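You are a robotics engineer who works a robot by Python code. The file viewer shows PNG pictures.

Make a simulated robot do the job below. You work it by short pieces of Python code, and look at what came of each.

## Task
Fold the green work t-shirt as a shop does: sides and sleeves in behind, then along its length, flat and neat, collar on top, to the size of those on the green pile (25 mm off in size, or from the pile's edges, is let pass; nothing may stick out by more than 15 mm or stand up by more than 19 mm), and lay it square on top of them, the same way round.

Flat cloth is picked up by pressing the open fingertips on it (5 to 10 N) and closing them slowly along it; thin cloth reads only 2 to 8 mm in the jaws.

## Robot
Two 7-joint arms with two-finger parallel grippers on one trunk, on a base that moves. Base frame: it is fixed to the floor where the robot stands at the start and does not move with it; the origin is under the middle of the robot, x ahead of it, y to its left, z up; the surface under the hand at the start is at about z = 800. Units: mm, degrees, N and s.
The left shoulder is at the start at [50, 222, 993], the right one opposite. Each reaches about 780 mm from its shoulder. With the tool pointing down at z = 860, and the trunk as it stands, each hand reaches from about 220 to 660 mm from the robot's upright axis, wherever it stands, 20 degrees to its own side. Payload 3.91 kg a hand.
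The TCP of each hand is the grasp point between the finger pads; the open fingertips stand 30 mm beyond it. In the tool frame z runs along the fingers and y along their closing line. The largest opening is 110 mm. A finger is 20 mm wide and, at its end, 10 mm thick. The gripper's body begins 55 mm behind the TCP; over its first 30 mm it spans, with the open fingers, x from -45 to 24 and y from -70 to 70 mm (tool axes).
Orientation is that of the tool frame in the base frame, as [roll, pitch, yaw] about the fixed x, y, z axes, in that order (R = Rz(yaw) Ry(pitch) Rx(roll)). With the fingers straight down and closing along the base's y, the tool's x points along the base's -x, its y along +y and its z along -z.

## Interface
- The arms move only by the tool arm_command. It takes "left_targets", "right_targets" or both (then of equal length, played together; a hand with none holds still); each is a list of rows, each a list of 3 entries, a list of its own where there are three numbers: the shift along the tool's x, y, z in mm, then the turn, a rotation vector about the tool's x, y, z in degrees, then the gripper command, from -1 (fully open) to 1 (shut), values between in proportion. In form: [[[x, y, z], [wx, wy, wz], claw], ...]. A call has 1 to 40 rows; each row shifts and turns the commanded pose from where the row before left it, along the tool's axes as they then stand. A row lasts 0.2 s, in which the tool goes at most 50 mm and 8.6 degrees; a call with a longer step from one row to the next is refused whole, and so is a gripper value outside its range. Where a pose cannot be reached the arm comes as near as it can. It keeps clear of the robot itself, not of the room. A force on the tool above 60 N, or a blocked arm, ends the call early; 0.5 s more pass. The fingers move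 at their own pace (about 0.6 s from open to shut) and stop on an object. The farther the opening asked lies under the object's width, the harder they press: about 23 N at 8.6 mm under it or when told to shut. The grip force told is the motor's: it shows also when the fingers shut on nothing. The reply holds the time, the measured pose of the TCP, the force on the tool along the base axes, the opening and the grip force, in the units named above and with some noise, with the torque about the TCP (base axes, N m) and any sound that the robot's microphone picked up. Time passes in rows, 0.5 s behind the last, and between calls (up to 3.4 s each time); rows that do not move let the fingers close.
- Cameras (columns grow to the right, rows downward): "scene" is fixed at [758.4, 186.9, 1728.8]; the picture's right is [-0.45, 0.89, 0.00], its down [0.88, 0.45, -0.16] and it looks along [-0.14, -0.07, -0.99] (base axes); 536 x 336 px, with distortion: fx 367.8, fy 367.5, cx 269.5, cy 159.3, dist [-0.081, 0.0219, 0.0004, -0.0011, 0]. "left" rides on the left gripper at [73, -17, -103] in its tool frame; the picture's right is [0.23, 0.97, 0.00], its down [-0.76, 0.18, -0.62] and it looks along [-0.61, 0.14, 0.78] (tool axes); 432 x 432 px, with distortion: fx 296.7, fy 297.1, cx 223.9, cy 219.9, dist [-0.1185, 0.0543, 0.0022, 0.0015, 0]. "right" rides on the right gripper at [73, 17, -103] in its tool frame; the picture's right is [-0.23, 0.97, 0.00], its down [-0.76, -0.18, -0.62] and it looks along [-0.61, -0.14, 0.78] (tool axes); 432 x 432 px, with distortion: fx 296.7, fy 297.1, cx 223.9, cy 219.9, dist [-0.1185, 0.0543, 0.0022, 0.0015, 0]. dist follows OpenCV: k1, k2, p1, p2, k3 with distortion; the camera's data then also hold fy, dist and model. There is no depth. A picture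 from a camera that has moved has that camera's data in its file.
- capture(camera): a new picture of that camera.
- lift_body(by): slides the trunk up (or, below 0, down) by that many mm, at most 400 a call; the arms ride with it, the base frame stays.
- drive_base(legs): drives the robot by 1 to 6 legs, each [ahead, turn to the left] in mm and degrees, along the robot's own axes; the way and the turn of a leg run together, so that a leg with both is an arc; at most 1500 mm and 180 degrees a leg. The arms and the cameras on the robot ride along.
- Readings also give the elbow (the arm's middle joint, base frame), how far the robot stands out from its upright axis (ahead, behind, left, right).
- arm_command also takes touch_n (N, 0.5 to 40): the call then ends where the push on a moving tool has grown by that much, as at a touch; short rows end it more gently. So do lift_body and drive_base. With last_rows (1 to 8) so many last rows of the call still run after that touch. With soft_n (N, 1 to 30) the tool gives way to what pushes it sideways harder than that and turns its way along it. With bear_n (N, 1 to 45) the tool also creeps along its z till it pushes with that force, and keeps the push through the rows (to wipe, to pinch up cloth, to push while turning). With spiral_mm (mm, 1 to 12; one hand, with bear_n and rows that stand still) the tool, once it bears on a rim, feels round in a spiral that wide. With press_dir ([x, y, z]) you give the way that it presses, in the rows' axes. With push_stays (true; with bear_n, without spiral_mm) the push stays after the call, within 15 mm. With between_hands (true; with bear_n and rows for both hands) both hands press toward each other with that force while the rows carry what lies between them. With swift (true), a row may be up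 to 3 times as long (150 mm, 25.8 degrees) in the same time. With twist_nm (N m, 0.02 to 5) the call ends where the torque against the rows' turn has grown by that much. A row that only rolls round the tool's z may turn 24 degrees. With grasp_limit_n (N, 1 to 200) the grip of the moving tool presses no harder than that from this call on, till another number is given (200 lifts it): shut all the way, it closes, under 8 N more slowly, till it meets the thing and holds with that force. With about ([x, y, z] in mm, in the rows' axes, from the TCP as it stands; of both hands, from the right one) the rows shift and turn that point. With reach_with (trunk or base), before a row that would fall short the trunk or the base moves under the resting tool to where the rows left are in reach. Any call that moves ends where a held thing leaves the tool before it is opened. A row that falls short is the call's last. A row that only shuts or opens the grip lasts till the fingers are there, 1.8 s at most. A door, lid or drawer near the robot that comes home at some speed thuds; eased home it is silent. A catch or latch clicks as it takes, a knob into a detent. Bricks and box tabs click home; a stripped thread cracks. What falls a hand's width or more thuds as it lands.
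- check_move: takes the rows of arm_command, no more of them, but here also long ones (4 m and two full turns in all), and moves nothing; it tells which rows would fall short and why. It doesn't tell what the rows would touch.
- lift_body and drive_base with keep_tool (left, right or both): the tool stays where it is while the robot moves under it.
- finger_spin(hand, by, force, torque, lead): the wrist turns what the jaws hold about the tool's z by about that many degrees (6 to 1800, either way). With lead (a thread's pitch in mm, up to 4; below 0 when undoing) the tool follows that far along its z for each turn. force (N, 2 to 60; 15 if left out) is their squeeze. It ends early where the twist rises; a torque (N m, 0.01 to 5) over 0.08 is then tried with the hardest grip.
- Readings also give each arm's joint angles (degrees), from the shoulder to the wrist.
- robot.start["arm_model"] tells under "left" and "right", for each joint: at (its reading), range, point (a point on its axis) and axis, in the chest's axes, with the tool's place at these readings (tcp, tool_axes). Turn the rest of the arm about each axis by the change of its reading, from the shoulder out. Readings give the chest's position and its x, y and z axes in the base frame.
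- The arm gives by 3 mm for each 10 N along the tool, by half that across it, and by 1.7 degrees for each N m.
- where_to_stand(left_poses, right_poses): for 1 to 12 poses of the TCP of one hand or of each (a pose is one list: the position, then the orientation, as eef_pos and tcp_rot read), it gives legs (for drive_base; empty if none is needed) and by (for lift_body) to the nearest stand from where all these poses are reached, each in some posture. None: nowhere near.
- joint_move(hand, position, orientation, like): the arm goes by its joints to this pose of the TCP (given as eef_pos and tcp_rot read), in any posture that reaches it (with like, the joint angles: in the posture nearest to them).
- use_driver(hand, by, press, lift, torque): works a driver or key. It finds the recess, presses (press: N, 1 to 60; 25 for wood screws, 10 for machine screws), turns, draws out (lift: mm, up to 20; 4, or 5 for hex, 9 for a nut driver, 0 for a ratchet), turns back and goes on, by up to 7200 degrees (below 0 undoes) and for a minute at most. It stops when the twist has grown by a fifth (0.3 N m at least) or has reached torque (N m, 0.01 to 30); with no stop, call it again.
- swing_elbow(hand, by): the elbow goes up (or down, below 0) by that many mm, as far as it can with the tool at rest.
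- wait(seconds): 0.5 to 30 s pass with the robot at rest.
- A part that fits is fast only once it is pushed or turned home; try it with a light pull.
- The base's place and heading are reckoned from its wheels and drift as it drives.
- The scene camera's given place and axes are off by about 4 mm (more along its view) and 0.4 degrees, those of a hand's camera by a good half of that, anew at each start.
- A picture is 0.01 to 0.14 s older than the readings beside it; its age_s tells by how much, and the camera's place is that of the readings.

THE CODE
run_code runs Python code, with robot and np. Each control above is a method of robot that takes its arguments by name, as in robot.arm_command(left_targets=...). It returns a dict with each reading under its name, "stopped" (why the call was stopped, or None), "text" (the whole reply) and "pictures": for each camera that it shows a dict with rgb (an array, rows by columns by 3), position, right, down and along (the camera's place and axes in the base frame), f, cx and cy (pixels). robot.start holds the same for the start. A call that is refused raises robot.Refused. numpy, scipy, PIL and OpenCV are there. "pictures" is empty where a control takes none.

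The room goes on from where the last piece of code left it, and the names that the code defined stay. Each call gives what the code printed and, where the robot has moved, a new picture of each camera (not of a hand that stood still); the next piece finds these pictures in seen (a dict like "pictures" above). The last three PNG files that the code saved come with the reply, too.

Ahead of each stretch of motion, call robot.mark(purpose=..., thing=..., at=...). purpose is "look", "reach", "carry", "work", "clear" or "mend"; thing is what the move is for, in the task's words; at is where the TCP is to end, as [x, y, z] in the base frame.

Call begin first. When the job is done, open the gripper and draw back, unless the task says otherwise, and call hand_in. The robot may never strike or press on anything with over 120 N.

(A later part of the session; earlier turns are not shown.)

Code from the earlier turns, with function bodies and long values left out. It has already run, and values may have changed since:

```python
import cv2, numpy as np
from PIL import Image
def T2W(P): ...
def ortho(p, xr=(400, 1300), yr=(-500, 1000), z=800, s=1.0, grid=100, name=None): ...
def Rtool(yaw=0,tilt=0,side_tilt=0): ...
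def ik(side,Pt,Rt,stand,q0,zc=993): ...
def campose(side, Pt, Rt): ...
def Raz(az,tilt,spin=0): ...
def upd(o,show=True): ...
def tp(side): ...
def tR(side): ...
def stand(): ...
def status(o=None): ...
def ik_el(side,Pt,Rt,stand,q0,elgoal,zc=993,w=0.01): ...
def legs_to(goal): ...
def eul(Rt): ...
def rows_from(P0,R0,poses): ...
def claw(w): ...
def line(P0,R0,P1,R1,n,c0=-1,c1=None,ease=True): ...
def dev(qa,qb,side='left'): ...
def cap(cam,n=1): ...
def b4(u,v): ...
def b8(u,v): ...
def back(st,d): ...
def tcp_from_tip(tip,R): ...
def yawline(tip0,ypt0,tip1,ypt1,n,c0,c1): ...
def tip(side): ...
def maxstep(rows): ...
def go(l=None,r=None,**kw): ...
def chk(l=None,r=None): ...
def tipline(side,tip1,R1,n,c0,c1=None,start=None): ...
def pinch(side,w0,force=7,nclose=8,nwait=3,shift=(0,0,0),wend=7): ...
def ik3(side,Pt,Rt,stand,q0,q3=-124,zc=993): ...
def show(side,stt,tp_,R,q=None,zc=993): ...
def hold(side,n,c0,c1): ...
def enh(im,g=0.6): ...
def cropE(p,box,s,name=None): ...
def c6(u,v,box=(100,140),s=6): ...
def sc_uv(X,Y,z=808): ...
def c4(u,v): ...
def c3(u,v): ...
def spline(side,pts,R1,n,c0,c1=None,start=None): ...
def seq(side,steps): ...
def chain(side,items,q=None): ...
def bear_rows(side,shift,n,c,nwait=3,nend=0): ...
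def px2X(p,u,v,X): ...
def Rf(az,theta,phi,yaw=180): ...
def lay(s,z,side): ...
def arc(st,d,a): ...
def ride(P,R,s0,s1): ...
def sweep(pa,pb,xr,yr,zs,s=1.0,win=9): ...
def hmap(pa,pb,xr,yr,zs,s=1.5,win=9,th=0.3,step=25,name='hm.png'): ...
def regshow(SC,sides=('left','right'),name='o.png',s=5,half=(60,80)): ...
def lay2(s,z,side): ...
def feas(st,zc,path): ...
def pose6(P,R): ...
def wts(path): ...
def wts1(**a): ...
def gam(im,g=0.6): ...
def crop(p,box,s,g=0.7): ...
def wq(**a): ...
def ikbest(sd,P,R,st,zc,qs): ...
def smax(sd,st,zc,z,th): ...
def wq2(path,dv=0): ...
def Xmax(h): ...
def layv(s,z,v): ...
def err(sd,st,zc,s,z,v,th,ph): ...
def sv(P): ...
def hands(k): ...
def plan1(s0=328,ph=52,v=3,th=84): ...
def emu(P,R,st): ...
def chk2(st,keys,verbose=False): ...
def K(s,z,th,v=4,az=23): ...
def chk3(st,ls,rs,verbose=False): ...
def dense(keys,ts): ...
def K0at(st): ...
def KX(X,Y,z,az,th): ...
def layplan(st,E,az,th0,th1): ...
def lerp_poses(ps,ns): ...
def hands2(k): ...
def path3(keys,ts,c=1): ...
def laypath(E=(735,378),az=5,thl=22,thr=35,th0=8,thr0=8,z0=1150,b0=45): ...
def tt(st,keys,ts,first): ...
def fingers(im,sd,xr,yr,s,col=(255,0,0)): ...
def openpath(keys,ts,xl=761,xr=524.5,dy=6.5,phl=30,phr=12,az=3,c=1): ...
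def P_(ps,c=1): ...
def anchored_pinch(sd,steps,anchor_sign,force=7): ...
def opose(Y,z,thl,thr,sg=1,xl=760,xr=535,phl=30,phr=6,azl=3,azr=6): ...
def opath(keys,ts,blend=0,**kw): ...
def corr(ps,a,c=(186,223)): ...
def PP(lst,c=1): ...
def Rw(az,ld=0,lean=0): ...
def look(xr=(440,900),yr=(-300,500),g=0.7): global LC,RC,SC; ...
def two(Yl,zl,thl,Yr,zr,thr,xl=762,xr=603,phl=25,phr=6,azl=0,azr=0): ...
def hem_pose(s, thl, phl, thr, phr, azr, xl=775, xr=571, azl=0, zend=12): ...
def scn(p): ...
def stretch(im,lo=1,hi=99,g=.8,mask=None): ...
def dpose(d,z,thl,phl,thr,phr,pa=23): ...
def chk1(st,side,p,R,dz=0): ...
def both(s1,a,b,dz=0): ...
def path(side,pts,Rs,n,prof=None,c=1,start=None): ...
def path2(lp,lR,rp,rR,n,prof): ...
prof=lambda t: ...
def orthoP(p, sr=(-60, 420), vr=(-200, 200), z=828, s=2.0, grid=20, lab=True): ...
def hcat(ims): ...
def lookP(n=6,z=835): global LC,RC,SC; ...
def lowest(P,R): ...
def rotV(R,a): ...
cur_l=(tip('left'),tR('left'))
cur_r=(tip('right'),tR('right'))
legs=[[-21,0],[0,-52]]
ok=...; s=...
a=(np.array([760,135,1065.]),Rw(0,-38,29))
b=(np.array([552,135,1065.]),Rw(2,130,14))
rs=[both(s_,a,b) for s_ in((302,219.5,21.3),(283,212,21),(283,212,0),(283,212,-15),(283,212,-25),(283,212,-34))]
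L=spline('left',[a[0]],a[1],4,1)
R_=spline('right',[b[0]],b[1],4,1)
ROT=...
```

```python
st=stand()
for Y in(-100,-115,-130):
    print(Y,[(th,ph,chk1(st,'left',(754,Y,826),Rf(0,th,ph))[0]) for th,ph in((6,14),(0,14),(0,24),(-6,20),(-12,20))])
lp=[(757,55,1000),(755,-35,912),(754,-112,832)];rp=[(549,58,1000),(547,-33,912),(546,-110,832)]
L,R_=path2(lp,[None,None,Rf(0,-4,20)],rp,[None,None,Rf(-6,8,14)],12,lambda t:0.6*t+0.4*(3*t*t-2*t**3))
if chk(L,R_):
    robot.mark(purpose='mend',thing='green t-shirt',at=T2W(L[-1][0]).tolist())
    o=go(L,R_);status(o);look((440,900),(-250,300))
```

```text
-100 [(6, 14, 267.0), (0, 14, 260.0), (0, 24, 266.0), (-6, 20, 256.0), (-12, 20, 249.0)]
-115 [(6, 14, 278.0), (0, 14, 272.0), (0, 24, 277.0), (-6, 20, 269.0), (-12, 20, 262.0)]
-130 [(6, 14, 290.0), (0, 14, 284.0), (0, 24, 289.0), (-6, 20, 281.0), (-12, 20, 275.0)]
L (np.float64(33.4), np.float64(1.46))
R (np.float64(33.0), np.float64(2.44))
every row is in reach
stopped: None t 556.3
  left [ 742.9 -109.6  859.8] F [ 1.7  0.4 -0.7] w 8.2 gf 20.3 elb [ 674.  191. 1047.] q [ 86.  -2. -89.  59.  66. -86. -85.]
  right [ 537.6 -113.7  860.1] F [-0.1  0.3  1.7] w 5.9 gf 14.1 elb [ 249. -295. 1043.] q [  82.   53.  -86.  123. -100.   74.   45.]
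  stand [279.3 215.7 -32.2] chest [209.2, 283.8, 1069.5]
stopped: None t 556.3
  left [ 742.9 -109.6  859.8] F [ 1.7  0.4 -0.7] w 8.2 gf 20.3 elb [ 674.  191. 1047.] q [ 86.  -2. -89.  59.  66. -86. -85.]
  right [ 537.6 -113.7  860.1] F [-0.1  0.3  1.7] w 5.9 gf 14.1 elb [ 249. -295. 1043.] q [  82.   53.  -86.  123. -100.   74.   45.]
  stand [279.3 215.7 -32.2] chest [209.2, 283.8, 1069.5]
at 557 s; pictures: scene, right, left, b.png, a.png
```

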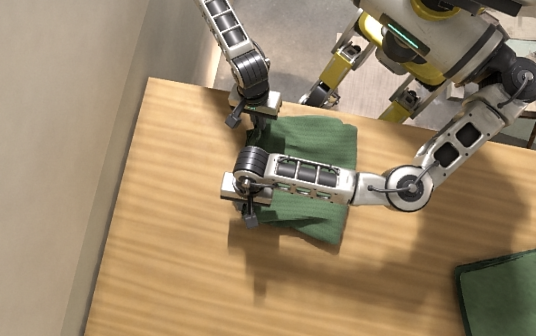

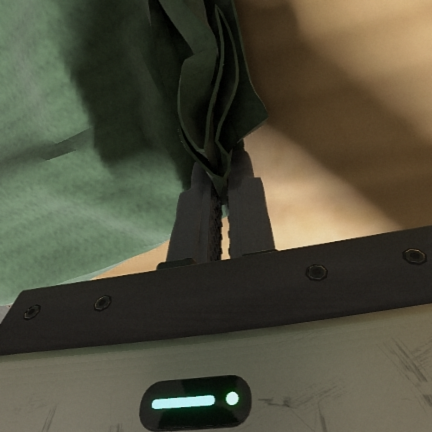

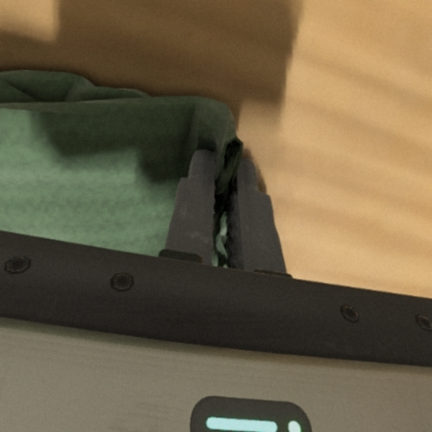

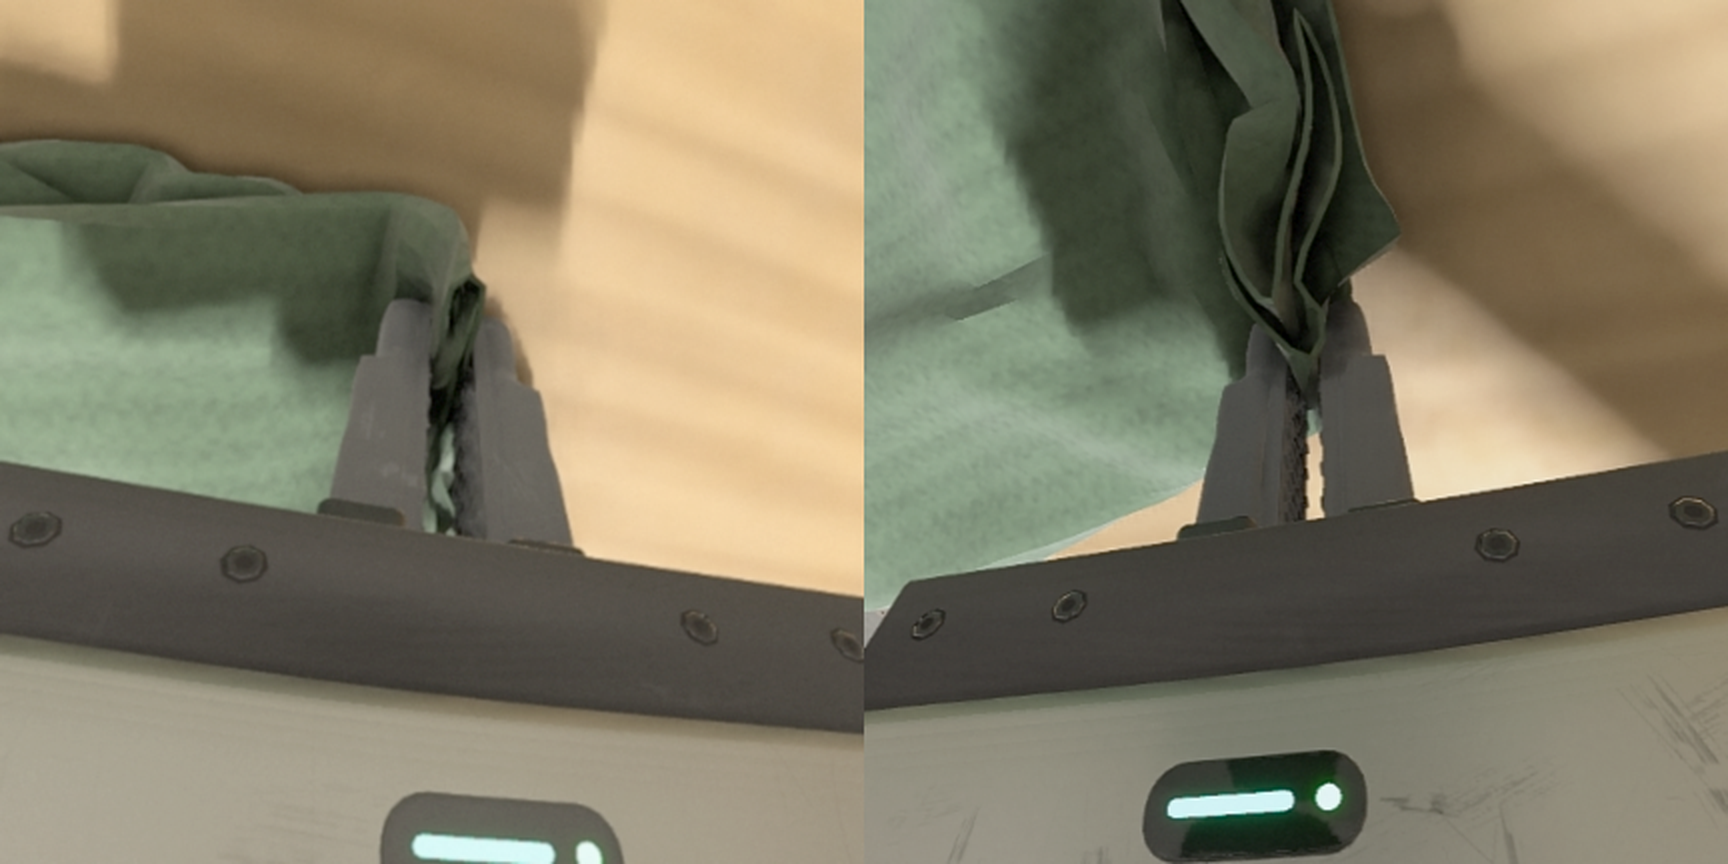

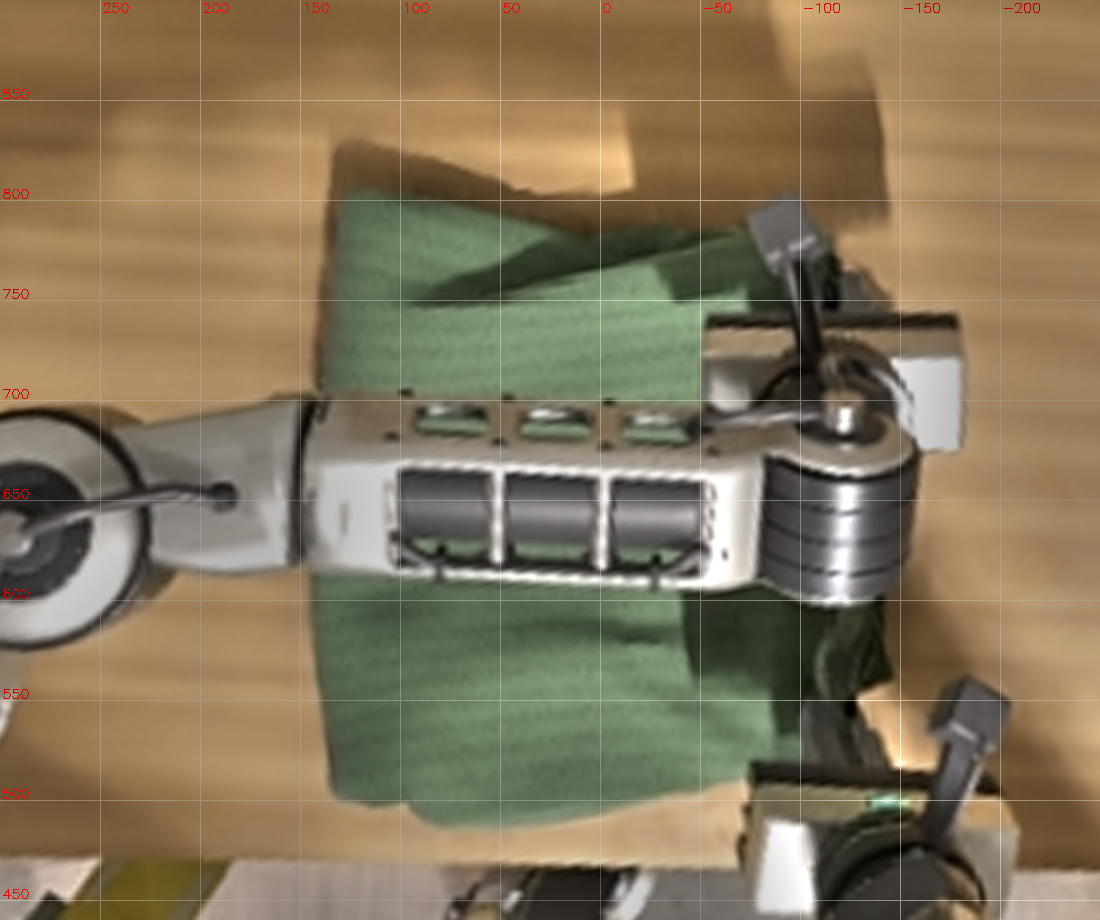

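```python
Rl=Rf(0,0,20);Rr=Rf(-6,8,14)
L=seq('left',[((754,-115,819),Rl,2,0),((754,-122,821),Rl,3,44),((754,-112,866),Rf(0,-3,18),3,50)])
R_=seq('right',[((546,-114,817),Rr,2,0),((546,-122,819),Rr,3,44),((546,-112,866),Rf(-4,3,12),3,50)])
if chk(L,R_):
    robot.mark(purpose='mend',thing='green t-shirt',at=T2W(L[-1][0]).tolist())
    o=go(L,R_);status(o);look((440,900),(-250,300))
    RC=cap('right',8);LC=cap('left',8)
    a=ortho(LC,(640,820),(-210,-30),z=815,s=4.5,grid=20);b=ortho(RC,(480,660),(-210,-30),z=815,s=4.5,grid=20)
    Image.fromarray(np.hstack([enh(a,.7),enh(b,.5)])).save('c.png')
```

```text
L (np.float64(15.6), np.float64(1.93))
R (np.float64(16.4), np.float64(1.94))
every row is in reach
stopped: None t 562.5
  left [ 744.9 -110.9  895. ] F [ 1.2 -1.1  0.5] w 51.1 gf 0.1 elb [ 671.  187. 1065.] q [ 88.  -3. -86.  56.  68. -90. -89.]
  right [ 540.  -112.4  896.3] F [-0.9  2.   0. ] w 51.1 gf 0.1 elb [ 269. -292. 1067.] q [ 88.  49. -86. 122. -96.  82.  45.]
  stand [279.3 215.7 -32.2] chest [209.3, 283.7, 1071.0]
stopped: None t 562.5
  left [ 744.9 -110.9  895. ] F [ 1.2 -1.1  0.5] w 51.1 gf 0.1 elb [ 671.  187. 1065.] q [ 88.  -3. -86.  56.  68. -90. -89.]
  right [ 540.  -112.4  896.3] F [-0.9  2.   0. ] w 51.1 gf 0.1 elb [ 269. -292. 1067.] q [ 88.  49. -86. 122. -96.  82.  45.]
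  stand [279.3 215.7 -32.2] chest [209.3, 283.7, 1071.0]
at 563 s; pictures: scene, right, left, b.png, a.png, c.png
```

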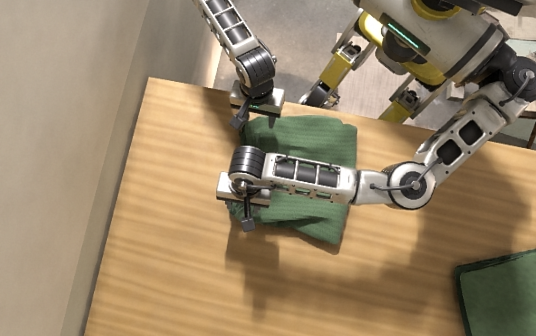

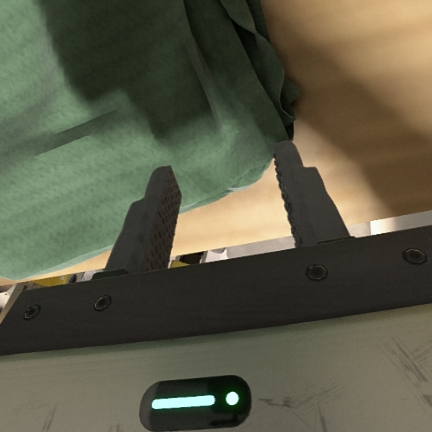

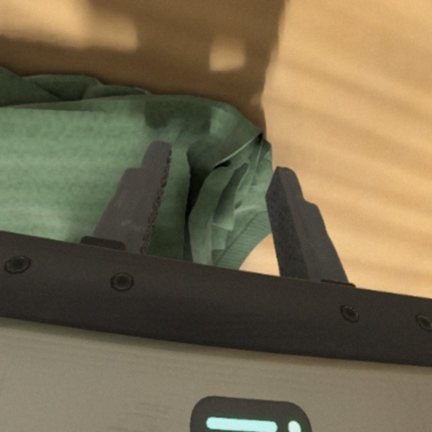

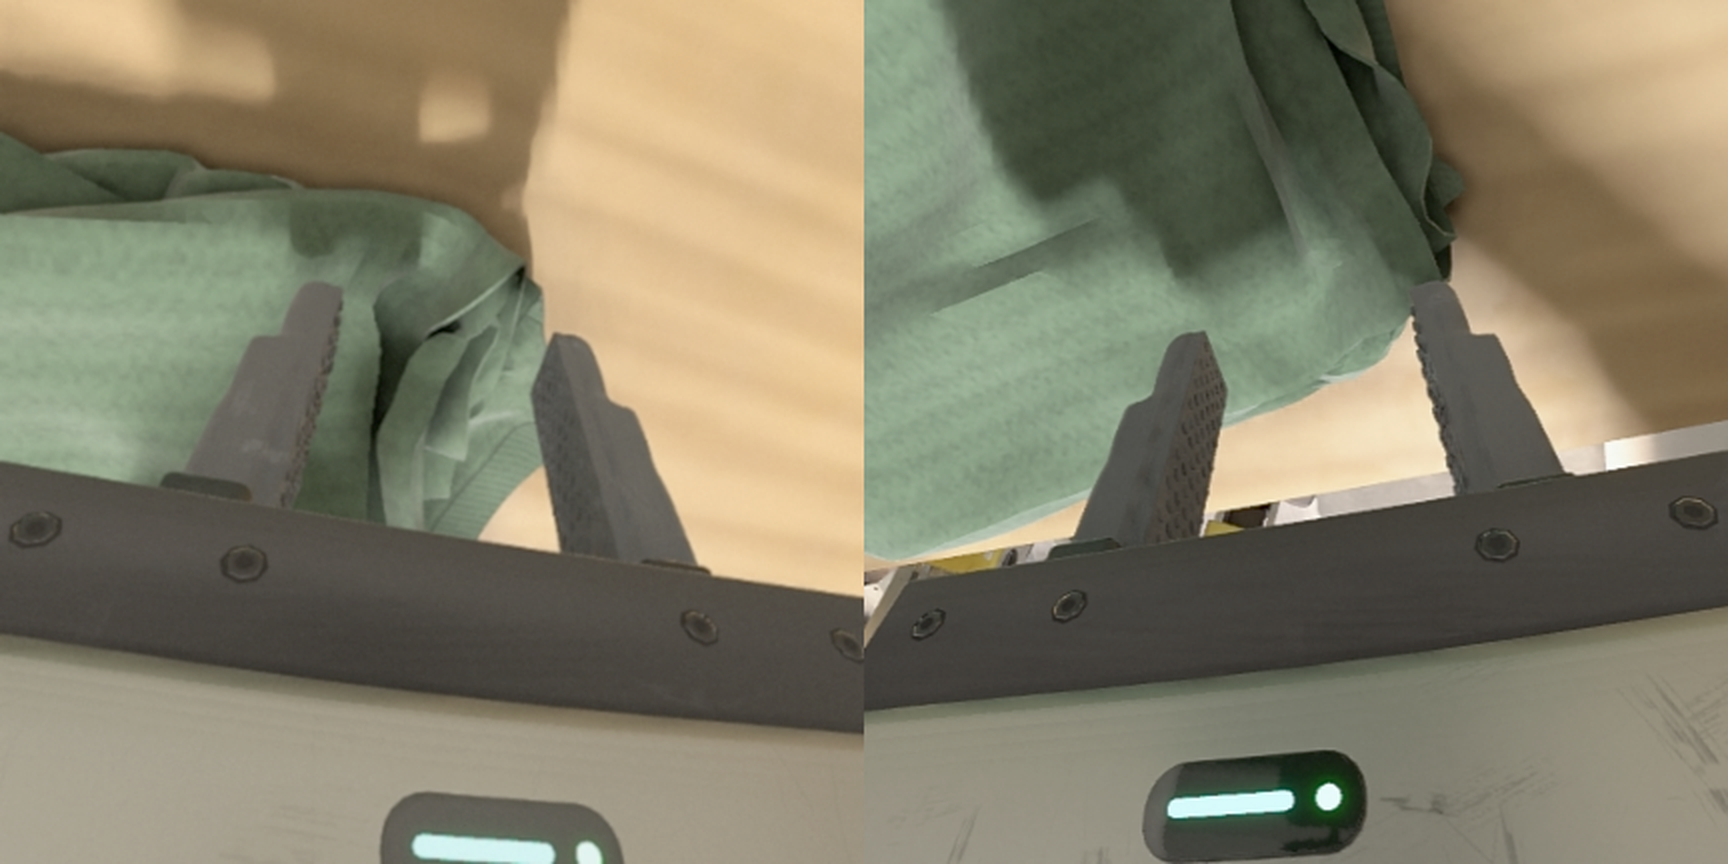

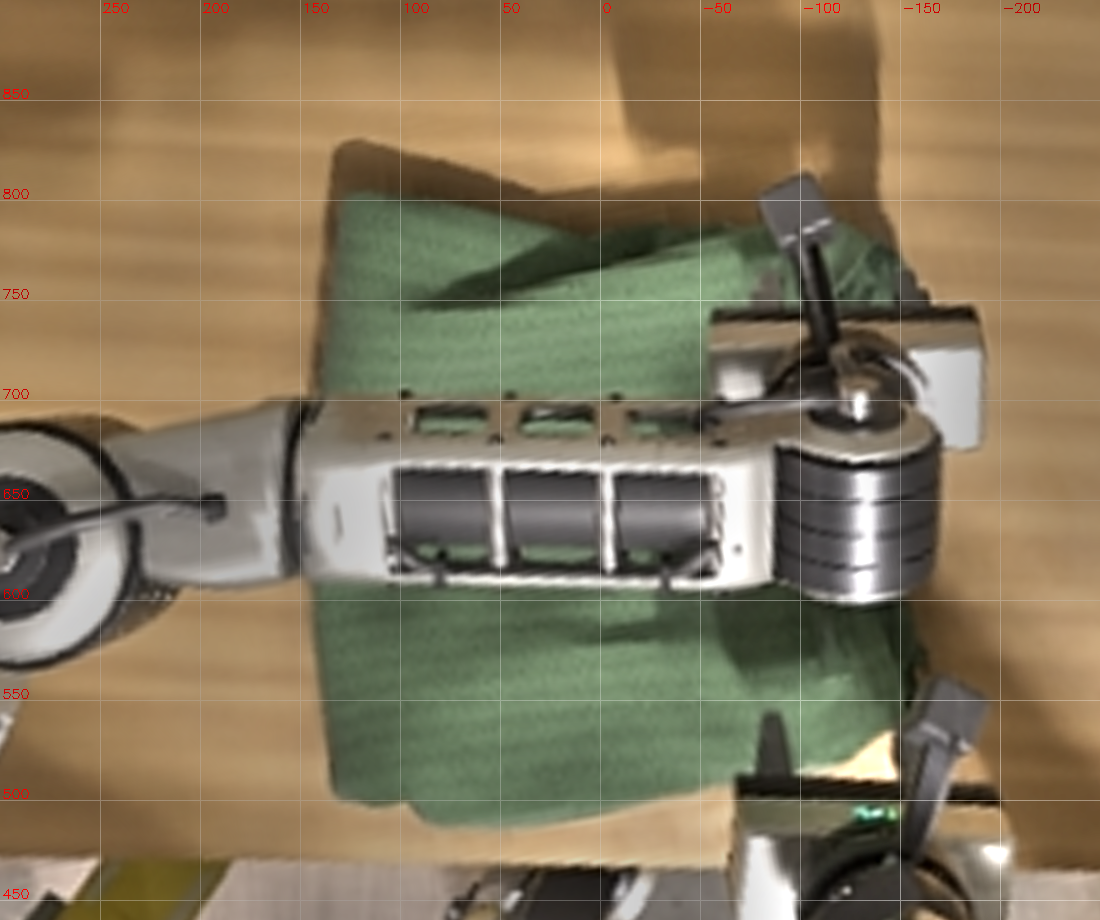

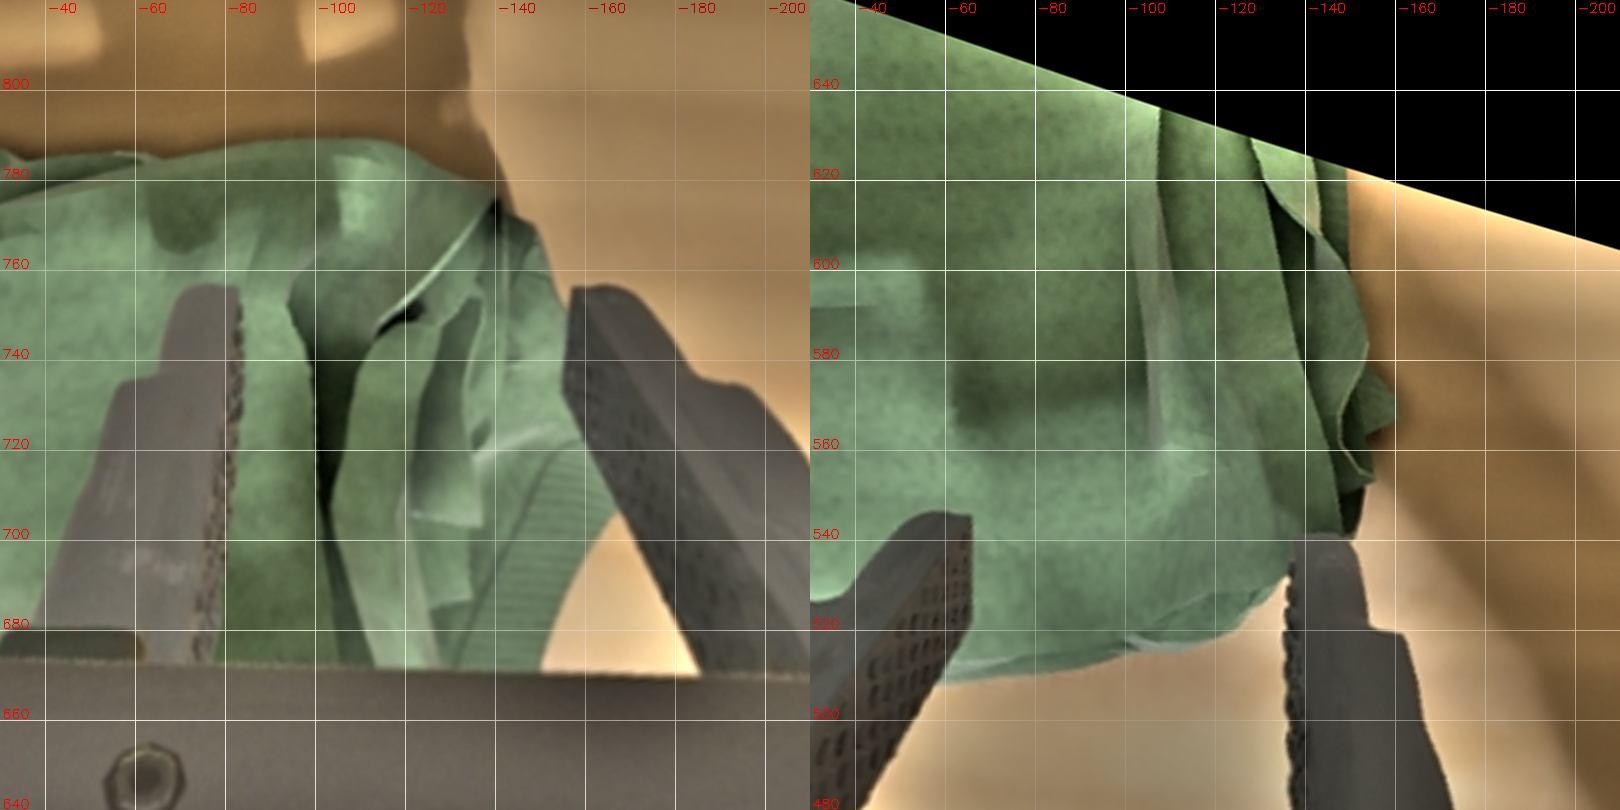

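```python
Rl=Rf(0,0,18);Rr=Rf(-8,2,12)
L=seq('left',[((766,-120,842),Rl,2,54),((766,-120,816),Rl,3,54)])
R_=seq('right',[((556,-132,850),Rr,3,54),((558,-134,846),Rr,2,54)])
if chk(L,R_):
    robot.mark(purpose='mend',thing='hem of the green t-shirt',at=T2W(L[-1][0]).tolist())
    RCa,LCa=RC,LC
    o=go(L,R_);status(o);RC=cap('right',6);LC=cap('left',6)
    Image.fromarray(np.hstack([gam(LC['rgb'][:270],.6),gam(RC['rgb'][:270],.5)])).resize((1728,540),Image.LANCZOS).save('b.png')
    Z,C=hmap(RCa,RC,(510,630),(-175,-55),np.arange(798,845,1.),s=4,win=25,step=12)
```

```text
L (np.float64(14.3), np.float64(1.53))
R (np.float64(9.3), np.float64(1.43))
every row is in reach
stopped: None t 564.0
  left [ 757.1 -119.6  844.2] F [ 1.4 -1.8 -0.2] w 54.2 gf 0.1 elb [ 650.  165. 1041.] q [ 84.  -9. -88.  43.  66. -85. -94.]
  right [ 551.6 -133.6  874.5] F [-0.9  1.6  0.9] w 54.2 gf 0.0 elb [ 269. -292. 1057.] q [  86.   49.  -88.  118. -100.   81.   46.]
  stand [279.3 215.7 -32.2] chest [209.3, 283.6, 1071.0]
stopped: None t 564.0
  left [ 757.1 -119.6  844.2] F [ 1.4 -1.8 -0.2] w 54.2 gf 0.1 elb [ 650.  165. 1041.] q [ 84.  -9. -88.  43.  66. -85. -94.]
  right [ 551.6 -133.6  874.5] F [-0.9  1.6  0.9] w 54.2 gf 0.0 elb [ 269. -292. 1057.] q [  86.   49.  -88.  118. -100.   81.   46.]
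  stand [279.3 215.7 -32.2] chest [209.3, 283.6, 1071.0]
at 564 s; pictures: scene, right, left, b.png, hm.png
```

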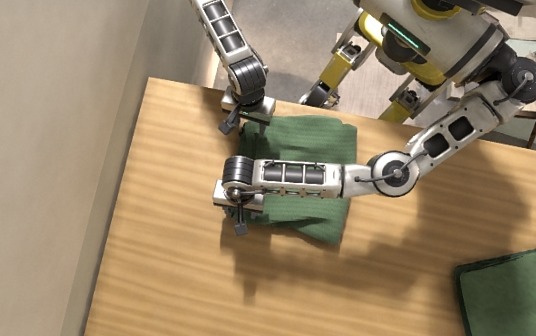

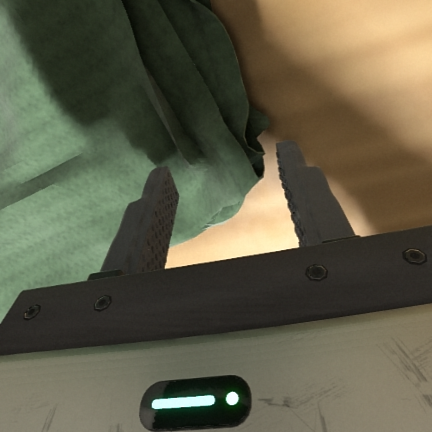

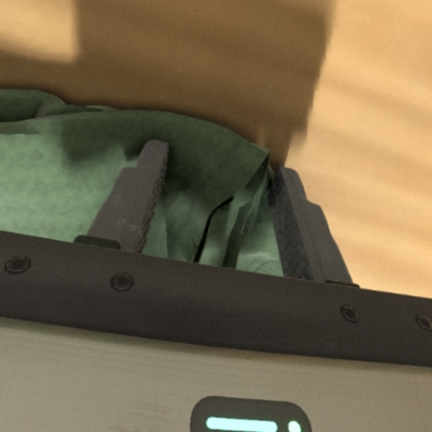

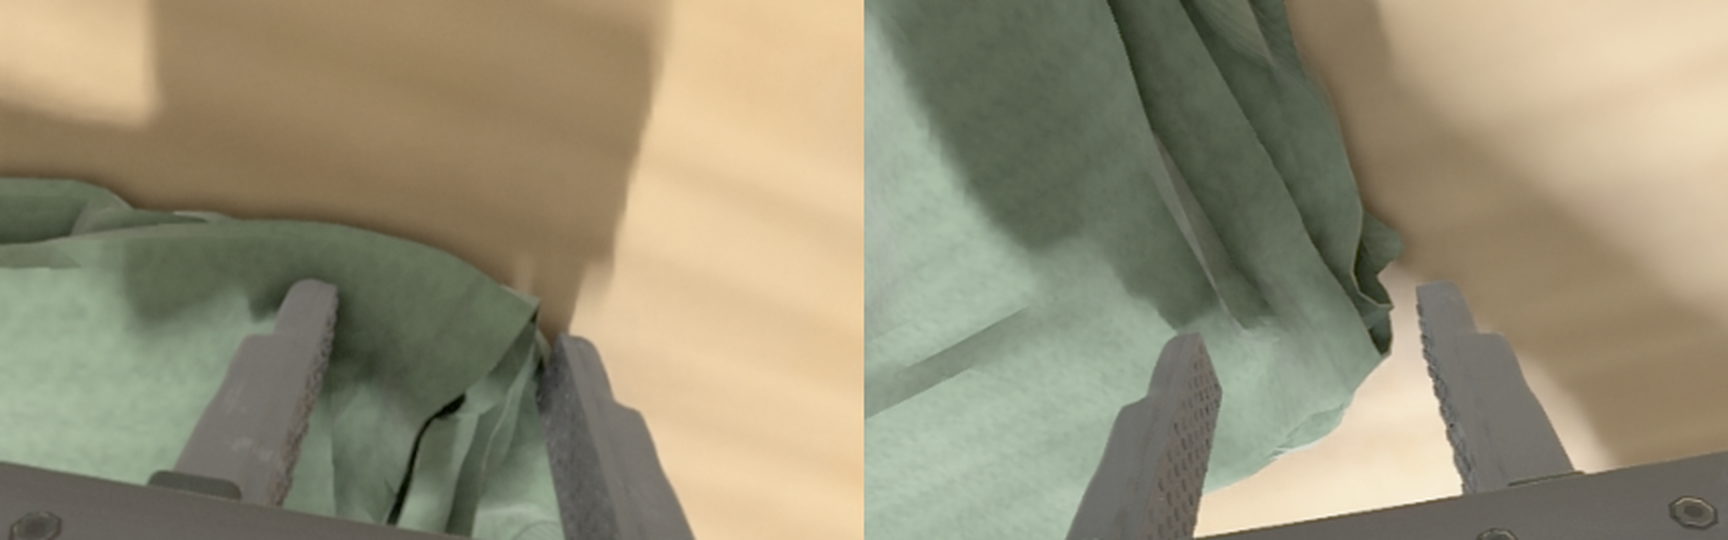

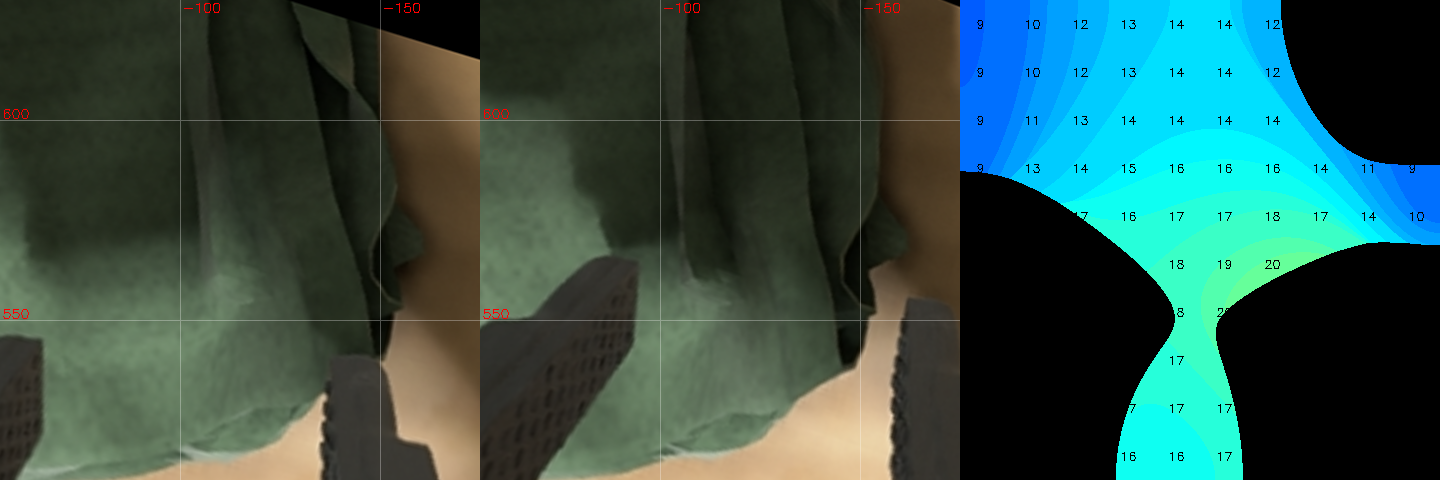

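```python
Rl=Rf(0,1,18);Rr=Rf(-8,2,10)
L=seq('left',[((766,-120,815),Rl,2,54),((766,-120,812.5),Rl,2,54),((766,-103,812.5),Rl,6,0)])
R_=seq('right',[((553,-133,826),Rr,2,54),((551,-132,810.5),Rr,2,54),((553,-115,810.5),Rr,6,0)])
L+=[L[-1]]*2;R_+=[R_[-1]]*2
if chk(L,R_):
    robot.mark(purpose='mend',thing='hem of the green t-shirt',at=T2W(L[-1][0]).tolist())
    o=go(L,R_);status(o);RC=cap('right',6);LC=cap('left',6)
    Image.fromarray(np.hstack([gam(LC['rgb'][:270],.6),gam(RC['rgb'][:270],.5)])).resize((1728,540),Image.LANCZOS).save('b.png')
```

```text
L (np.float64(2.8), np.float64(0.65))
R (np.float64(9.7), np.float64(1.05))
every row is in reach
stopped: None t 570.5
  left [ 756.6 -104.5  841.9] F [-0.4 -3.6  2.8] w 6.2 gf 18.6 elb [ 662.  178. 1038.] q [ 84.  -6. -89.  49.  66. -87. -93.]
  right [ 547.9 -115.6  842.1] F [ 0.1 -0.1  8. ] w 6.6 gf 12.0 elb [ 281. -288. 1042.] q [  82.   46.  -90.  119. -104.   80.   49.]
  stand [279.3 215.7 -32.2] chest [209.0, 283.7, 1071.0]
stopped: None t 570.5
  left [ 756.6 -104.5  841.9] F [-0.4 -3.6  2.8] w 6.2 gf 18.6 elb [ 662.  178. 1038.] q [ 84.  -6. -89.  49.  66. -87. -93.]
  right [ 547.9 -115.6  842.1] F [ 0.1 -0.1  8. ] w 6.6 gf 12.0 elb [ 281. -288. 1042.] q [  82.   46.  -90.  119. -104.   80.   49.]
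  stand [279.3 215.7 -32.2] chest [209.0, 283.7, 1071.0]
at 571 s; pictures: scene, right, left, b.png
```

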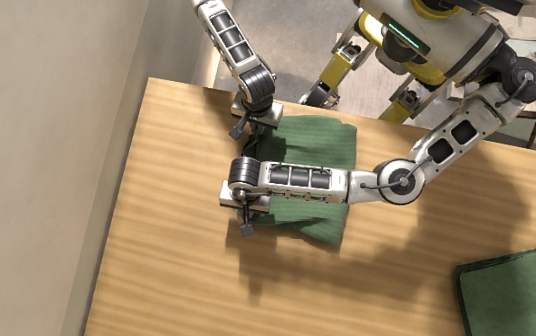

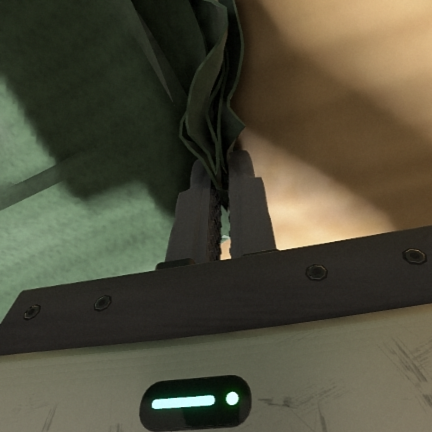

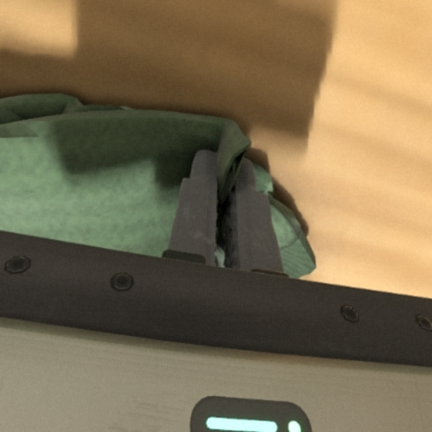

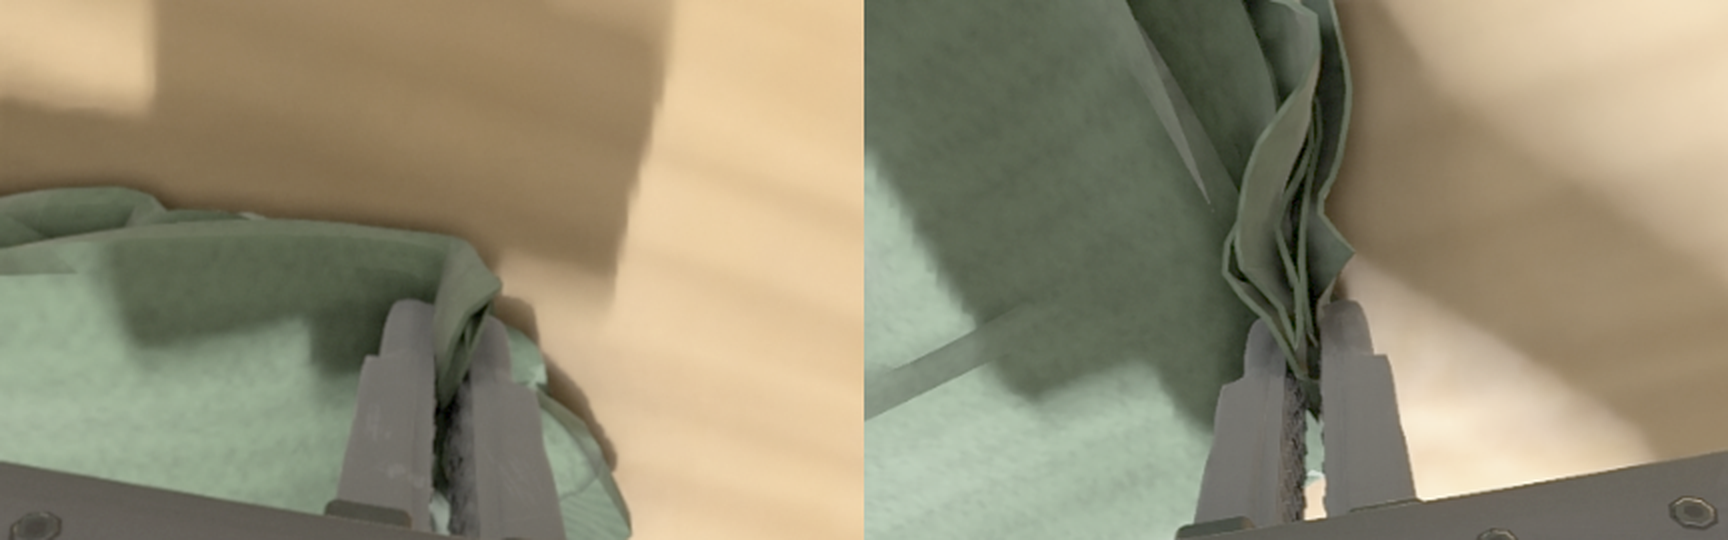

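```python
R_=seq('right',[((552,-122,815),tR('right'),3,44),((552,-116,872),tR('right'),3,54),((552,-112,880),tR('right'),3,54)])
L=seq('left',[(tip('left'),tR('left'),3,0),((760,-85,845),Rf(0,-2,18),3,0),((745,-62,880),Rf(0,-4,18),3,0)])
if chk(L,R_):
    robot.mark(purpose='mend',thing='hem of the green t-shirt',at=T2W(L[-1][0]).tolist())
    o=go(L,R_);status(o);look((440,900),(-250,300))
```

```text
L (np.float64(15.0), np.float64(0.99))
R (np.float64(19.1), np.float64(0.0))
every row is in reach
stopped: None t 576.7
  left [735.4 -59.8 908. ] F [-0.  -2.2 -0.6] w 5.9 gf 18.1 elb [ 705.  238. 1067.] q [ 89.   8. -85.  76.  70. -94. -81.]
  right [ 547.2 -112.4  907.7] F [-0.8  1.5  2. ] w 53.8 gf 0.0 elb [ 285. -288. 1073.] q [ 90.  46. -85. 119. -93.  86.  49.]
  stand [279.3 215.7 -32.2] chest [209.4, 283.5, 1069.6]
stopped: None t 576.7
  left [735.4 -59.8 908. ] F [-0.  -2.2 -0.6] w 5.9 gf 18.1 elb [ 705.  238. 1067.] q [ 89.   8. -85.  76.  70. -94. -81.]
  right [ 547.2 -112.4  907.7] F [-0.8  1.5  2. ] w 53.8 gf 0.0 elb [ 285. -288. 1073.] q [ 90.  46. -85. 119. -93.  86.  49.]
  stand [279.3 215.7 -32.2] chest [209.4, 283.5, 1069.6]
at 577 s; pictures: scene, right, left, b.png, a.png
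```

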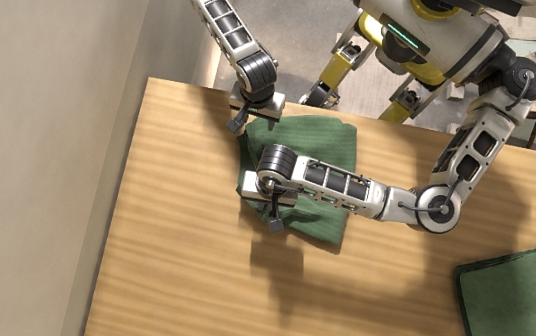

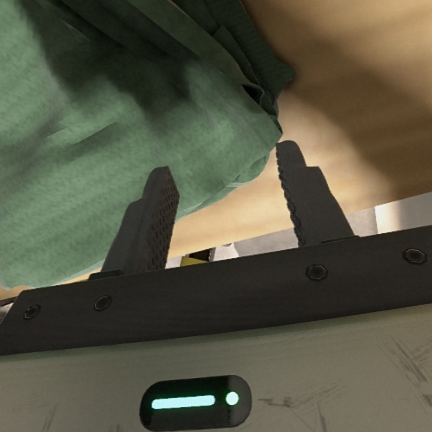

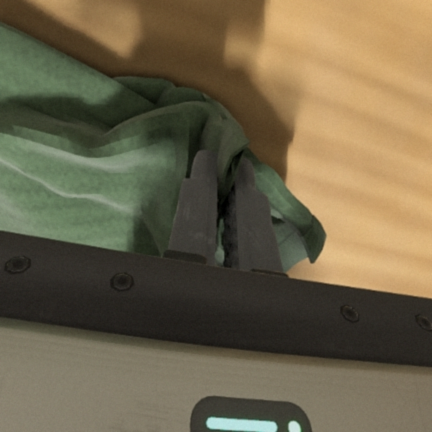

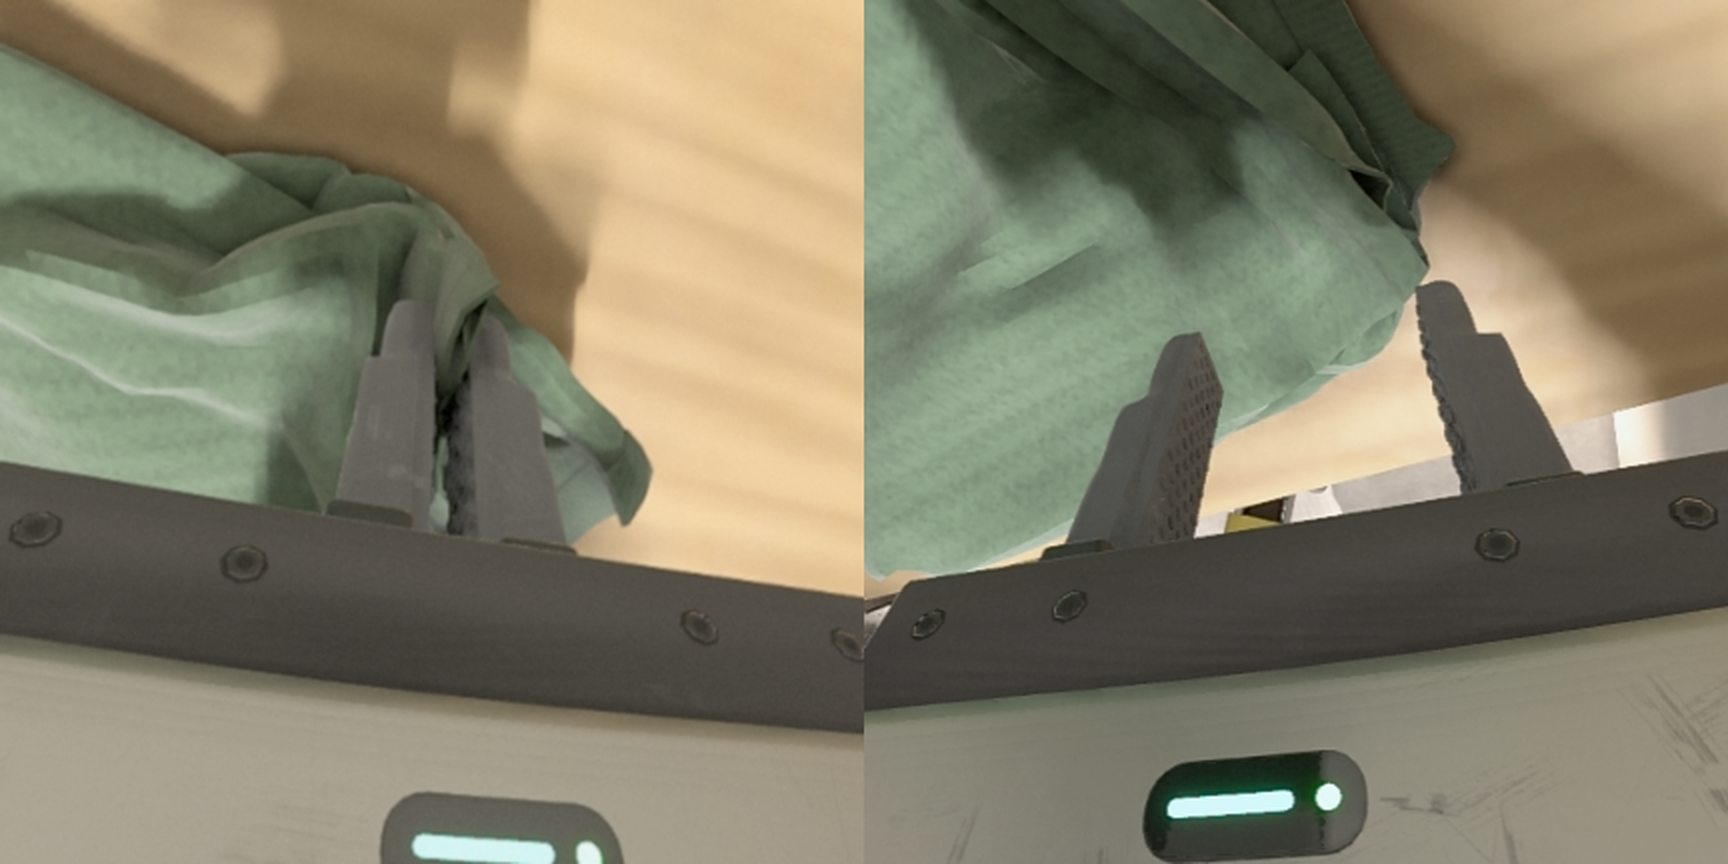

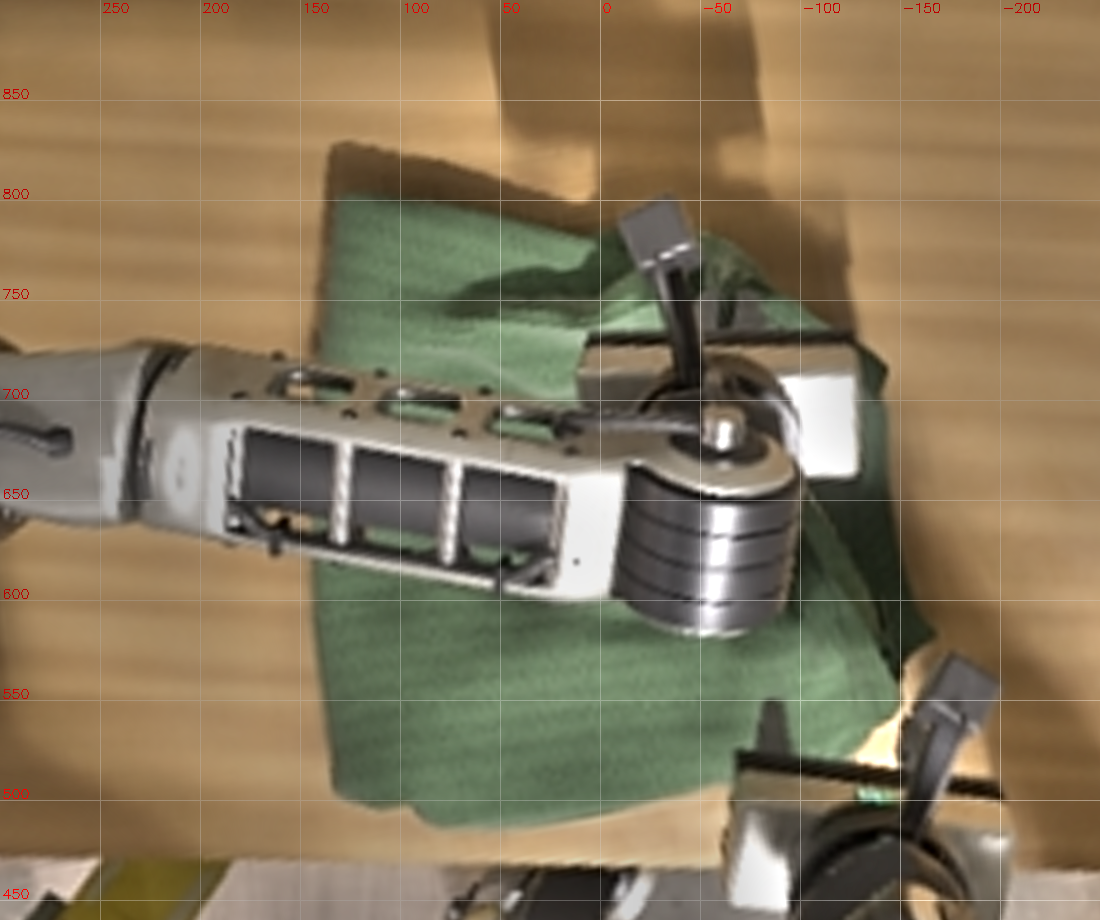

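```python
RCa=cap('right',8)
Rr=Rf(14,0,10)
R_=seq('right',[((574,-116,856),Rr,4,48)])
if chk(None,R_):
    robot.mark(purpose='mend',thing='hem of the green t-shirt',at=T2W(R_[-1][0]).tolist())
    o=go(None,R_);status(o);RC=cap('right',8)
    Image.fromarray(np.hstack([gam(RCa['rgb'][:270],.5),gam(RC['rgb'][:270],.5)])).resize((1728,540),Image.LANCZOS).save('b.png')
    Z,C=hmap(RCa,RC,(520,640),(-185,-65),np.arange(798,860,1.),s=4.5,win=15,step=10)
```

```text
R (np.float64(7.9), np.float64(5.53))
every row is in reach
stopped: None t 579.3
  left [735.8 -60.1 908. ] F [-0.2 -2.2 -0.7] w 5.9 gf 18.0 elb [ 705.  238. 1067.] q [ 89.   8. -85.  76.  70. -94. -81.]
  right [ 568.4 -116.6  885.1] F [-0.9  2.4  2. ] w 47.6 gf 0.1 elb [ 297. -284. 1061.] q [ 88.  44. -87. 113. -95.  83.  24.]
  stand [279.3 215.7 -32.2] chest [209.3, 283.6, 1069.6]
stopped: None t 579.3
  left [735.8 -60.1 908. ] F [-0.2 -2.2 -0.7] w 5.9 gf 18.0 elb [ 705.  238. 1067.] q [ 89.   8. -85.  76.  70. -94. -81.]
  right [ 568.4 -116.6  885.1] F [-0.9  2.4  2. ] w 47.6 gf 0.1 elb [ 297. -284. 1061.] q [ 88.  44. -87. 113. -95.  83.  24.]
  stand [279.3 215.7 -32.2] chest [209.3, 283.6, 1069.6]
at 579 s; pictures: scene, right, b.png, hm.png
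```

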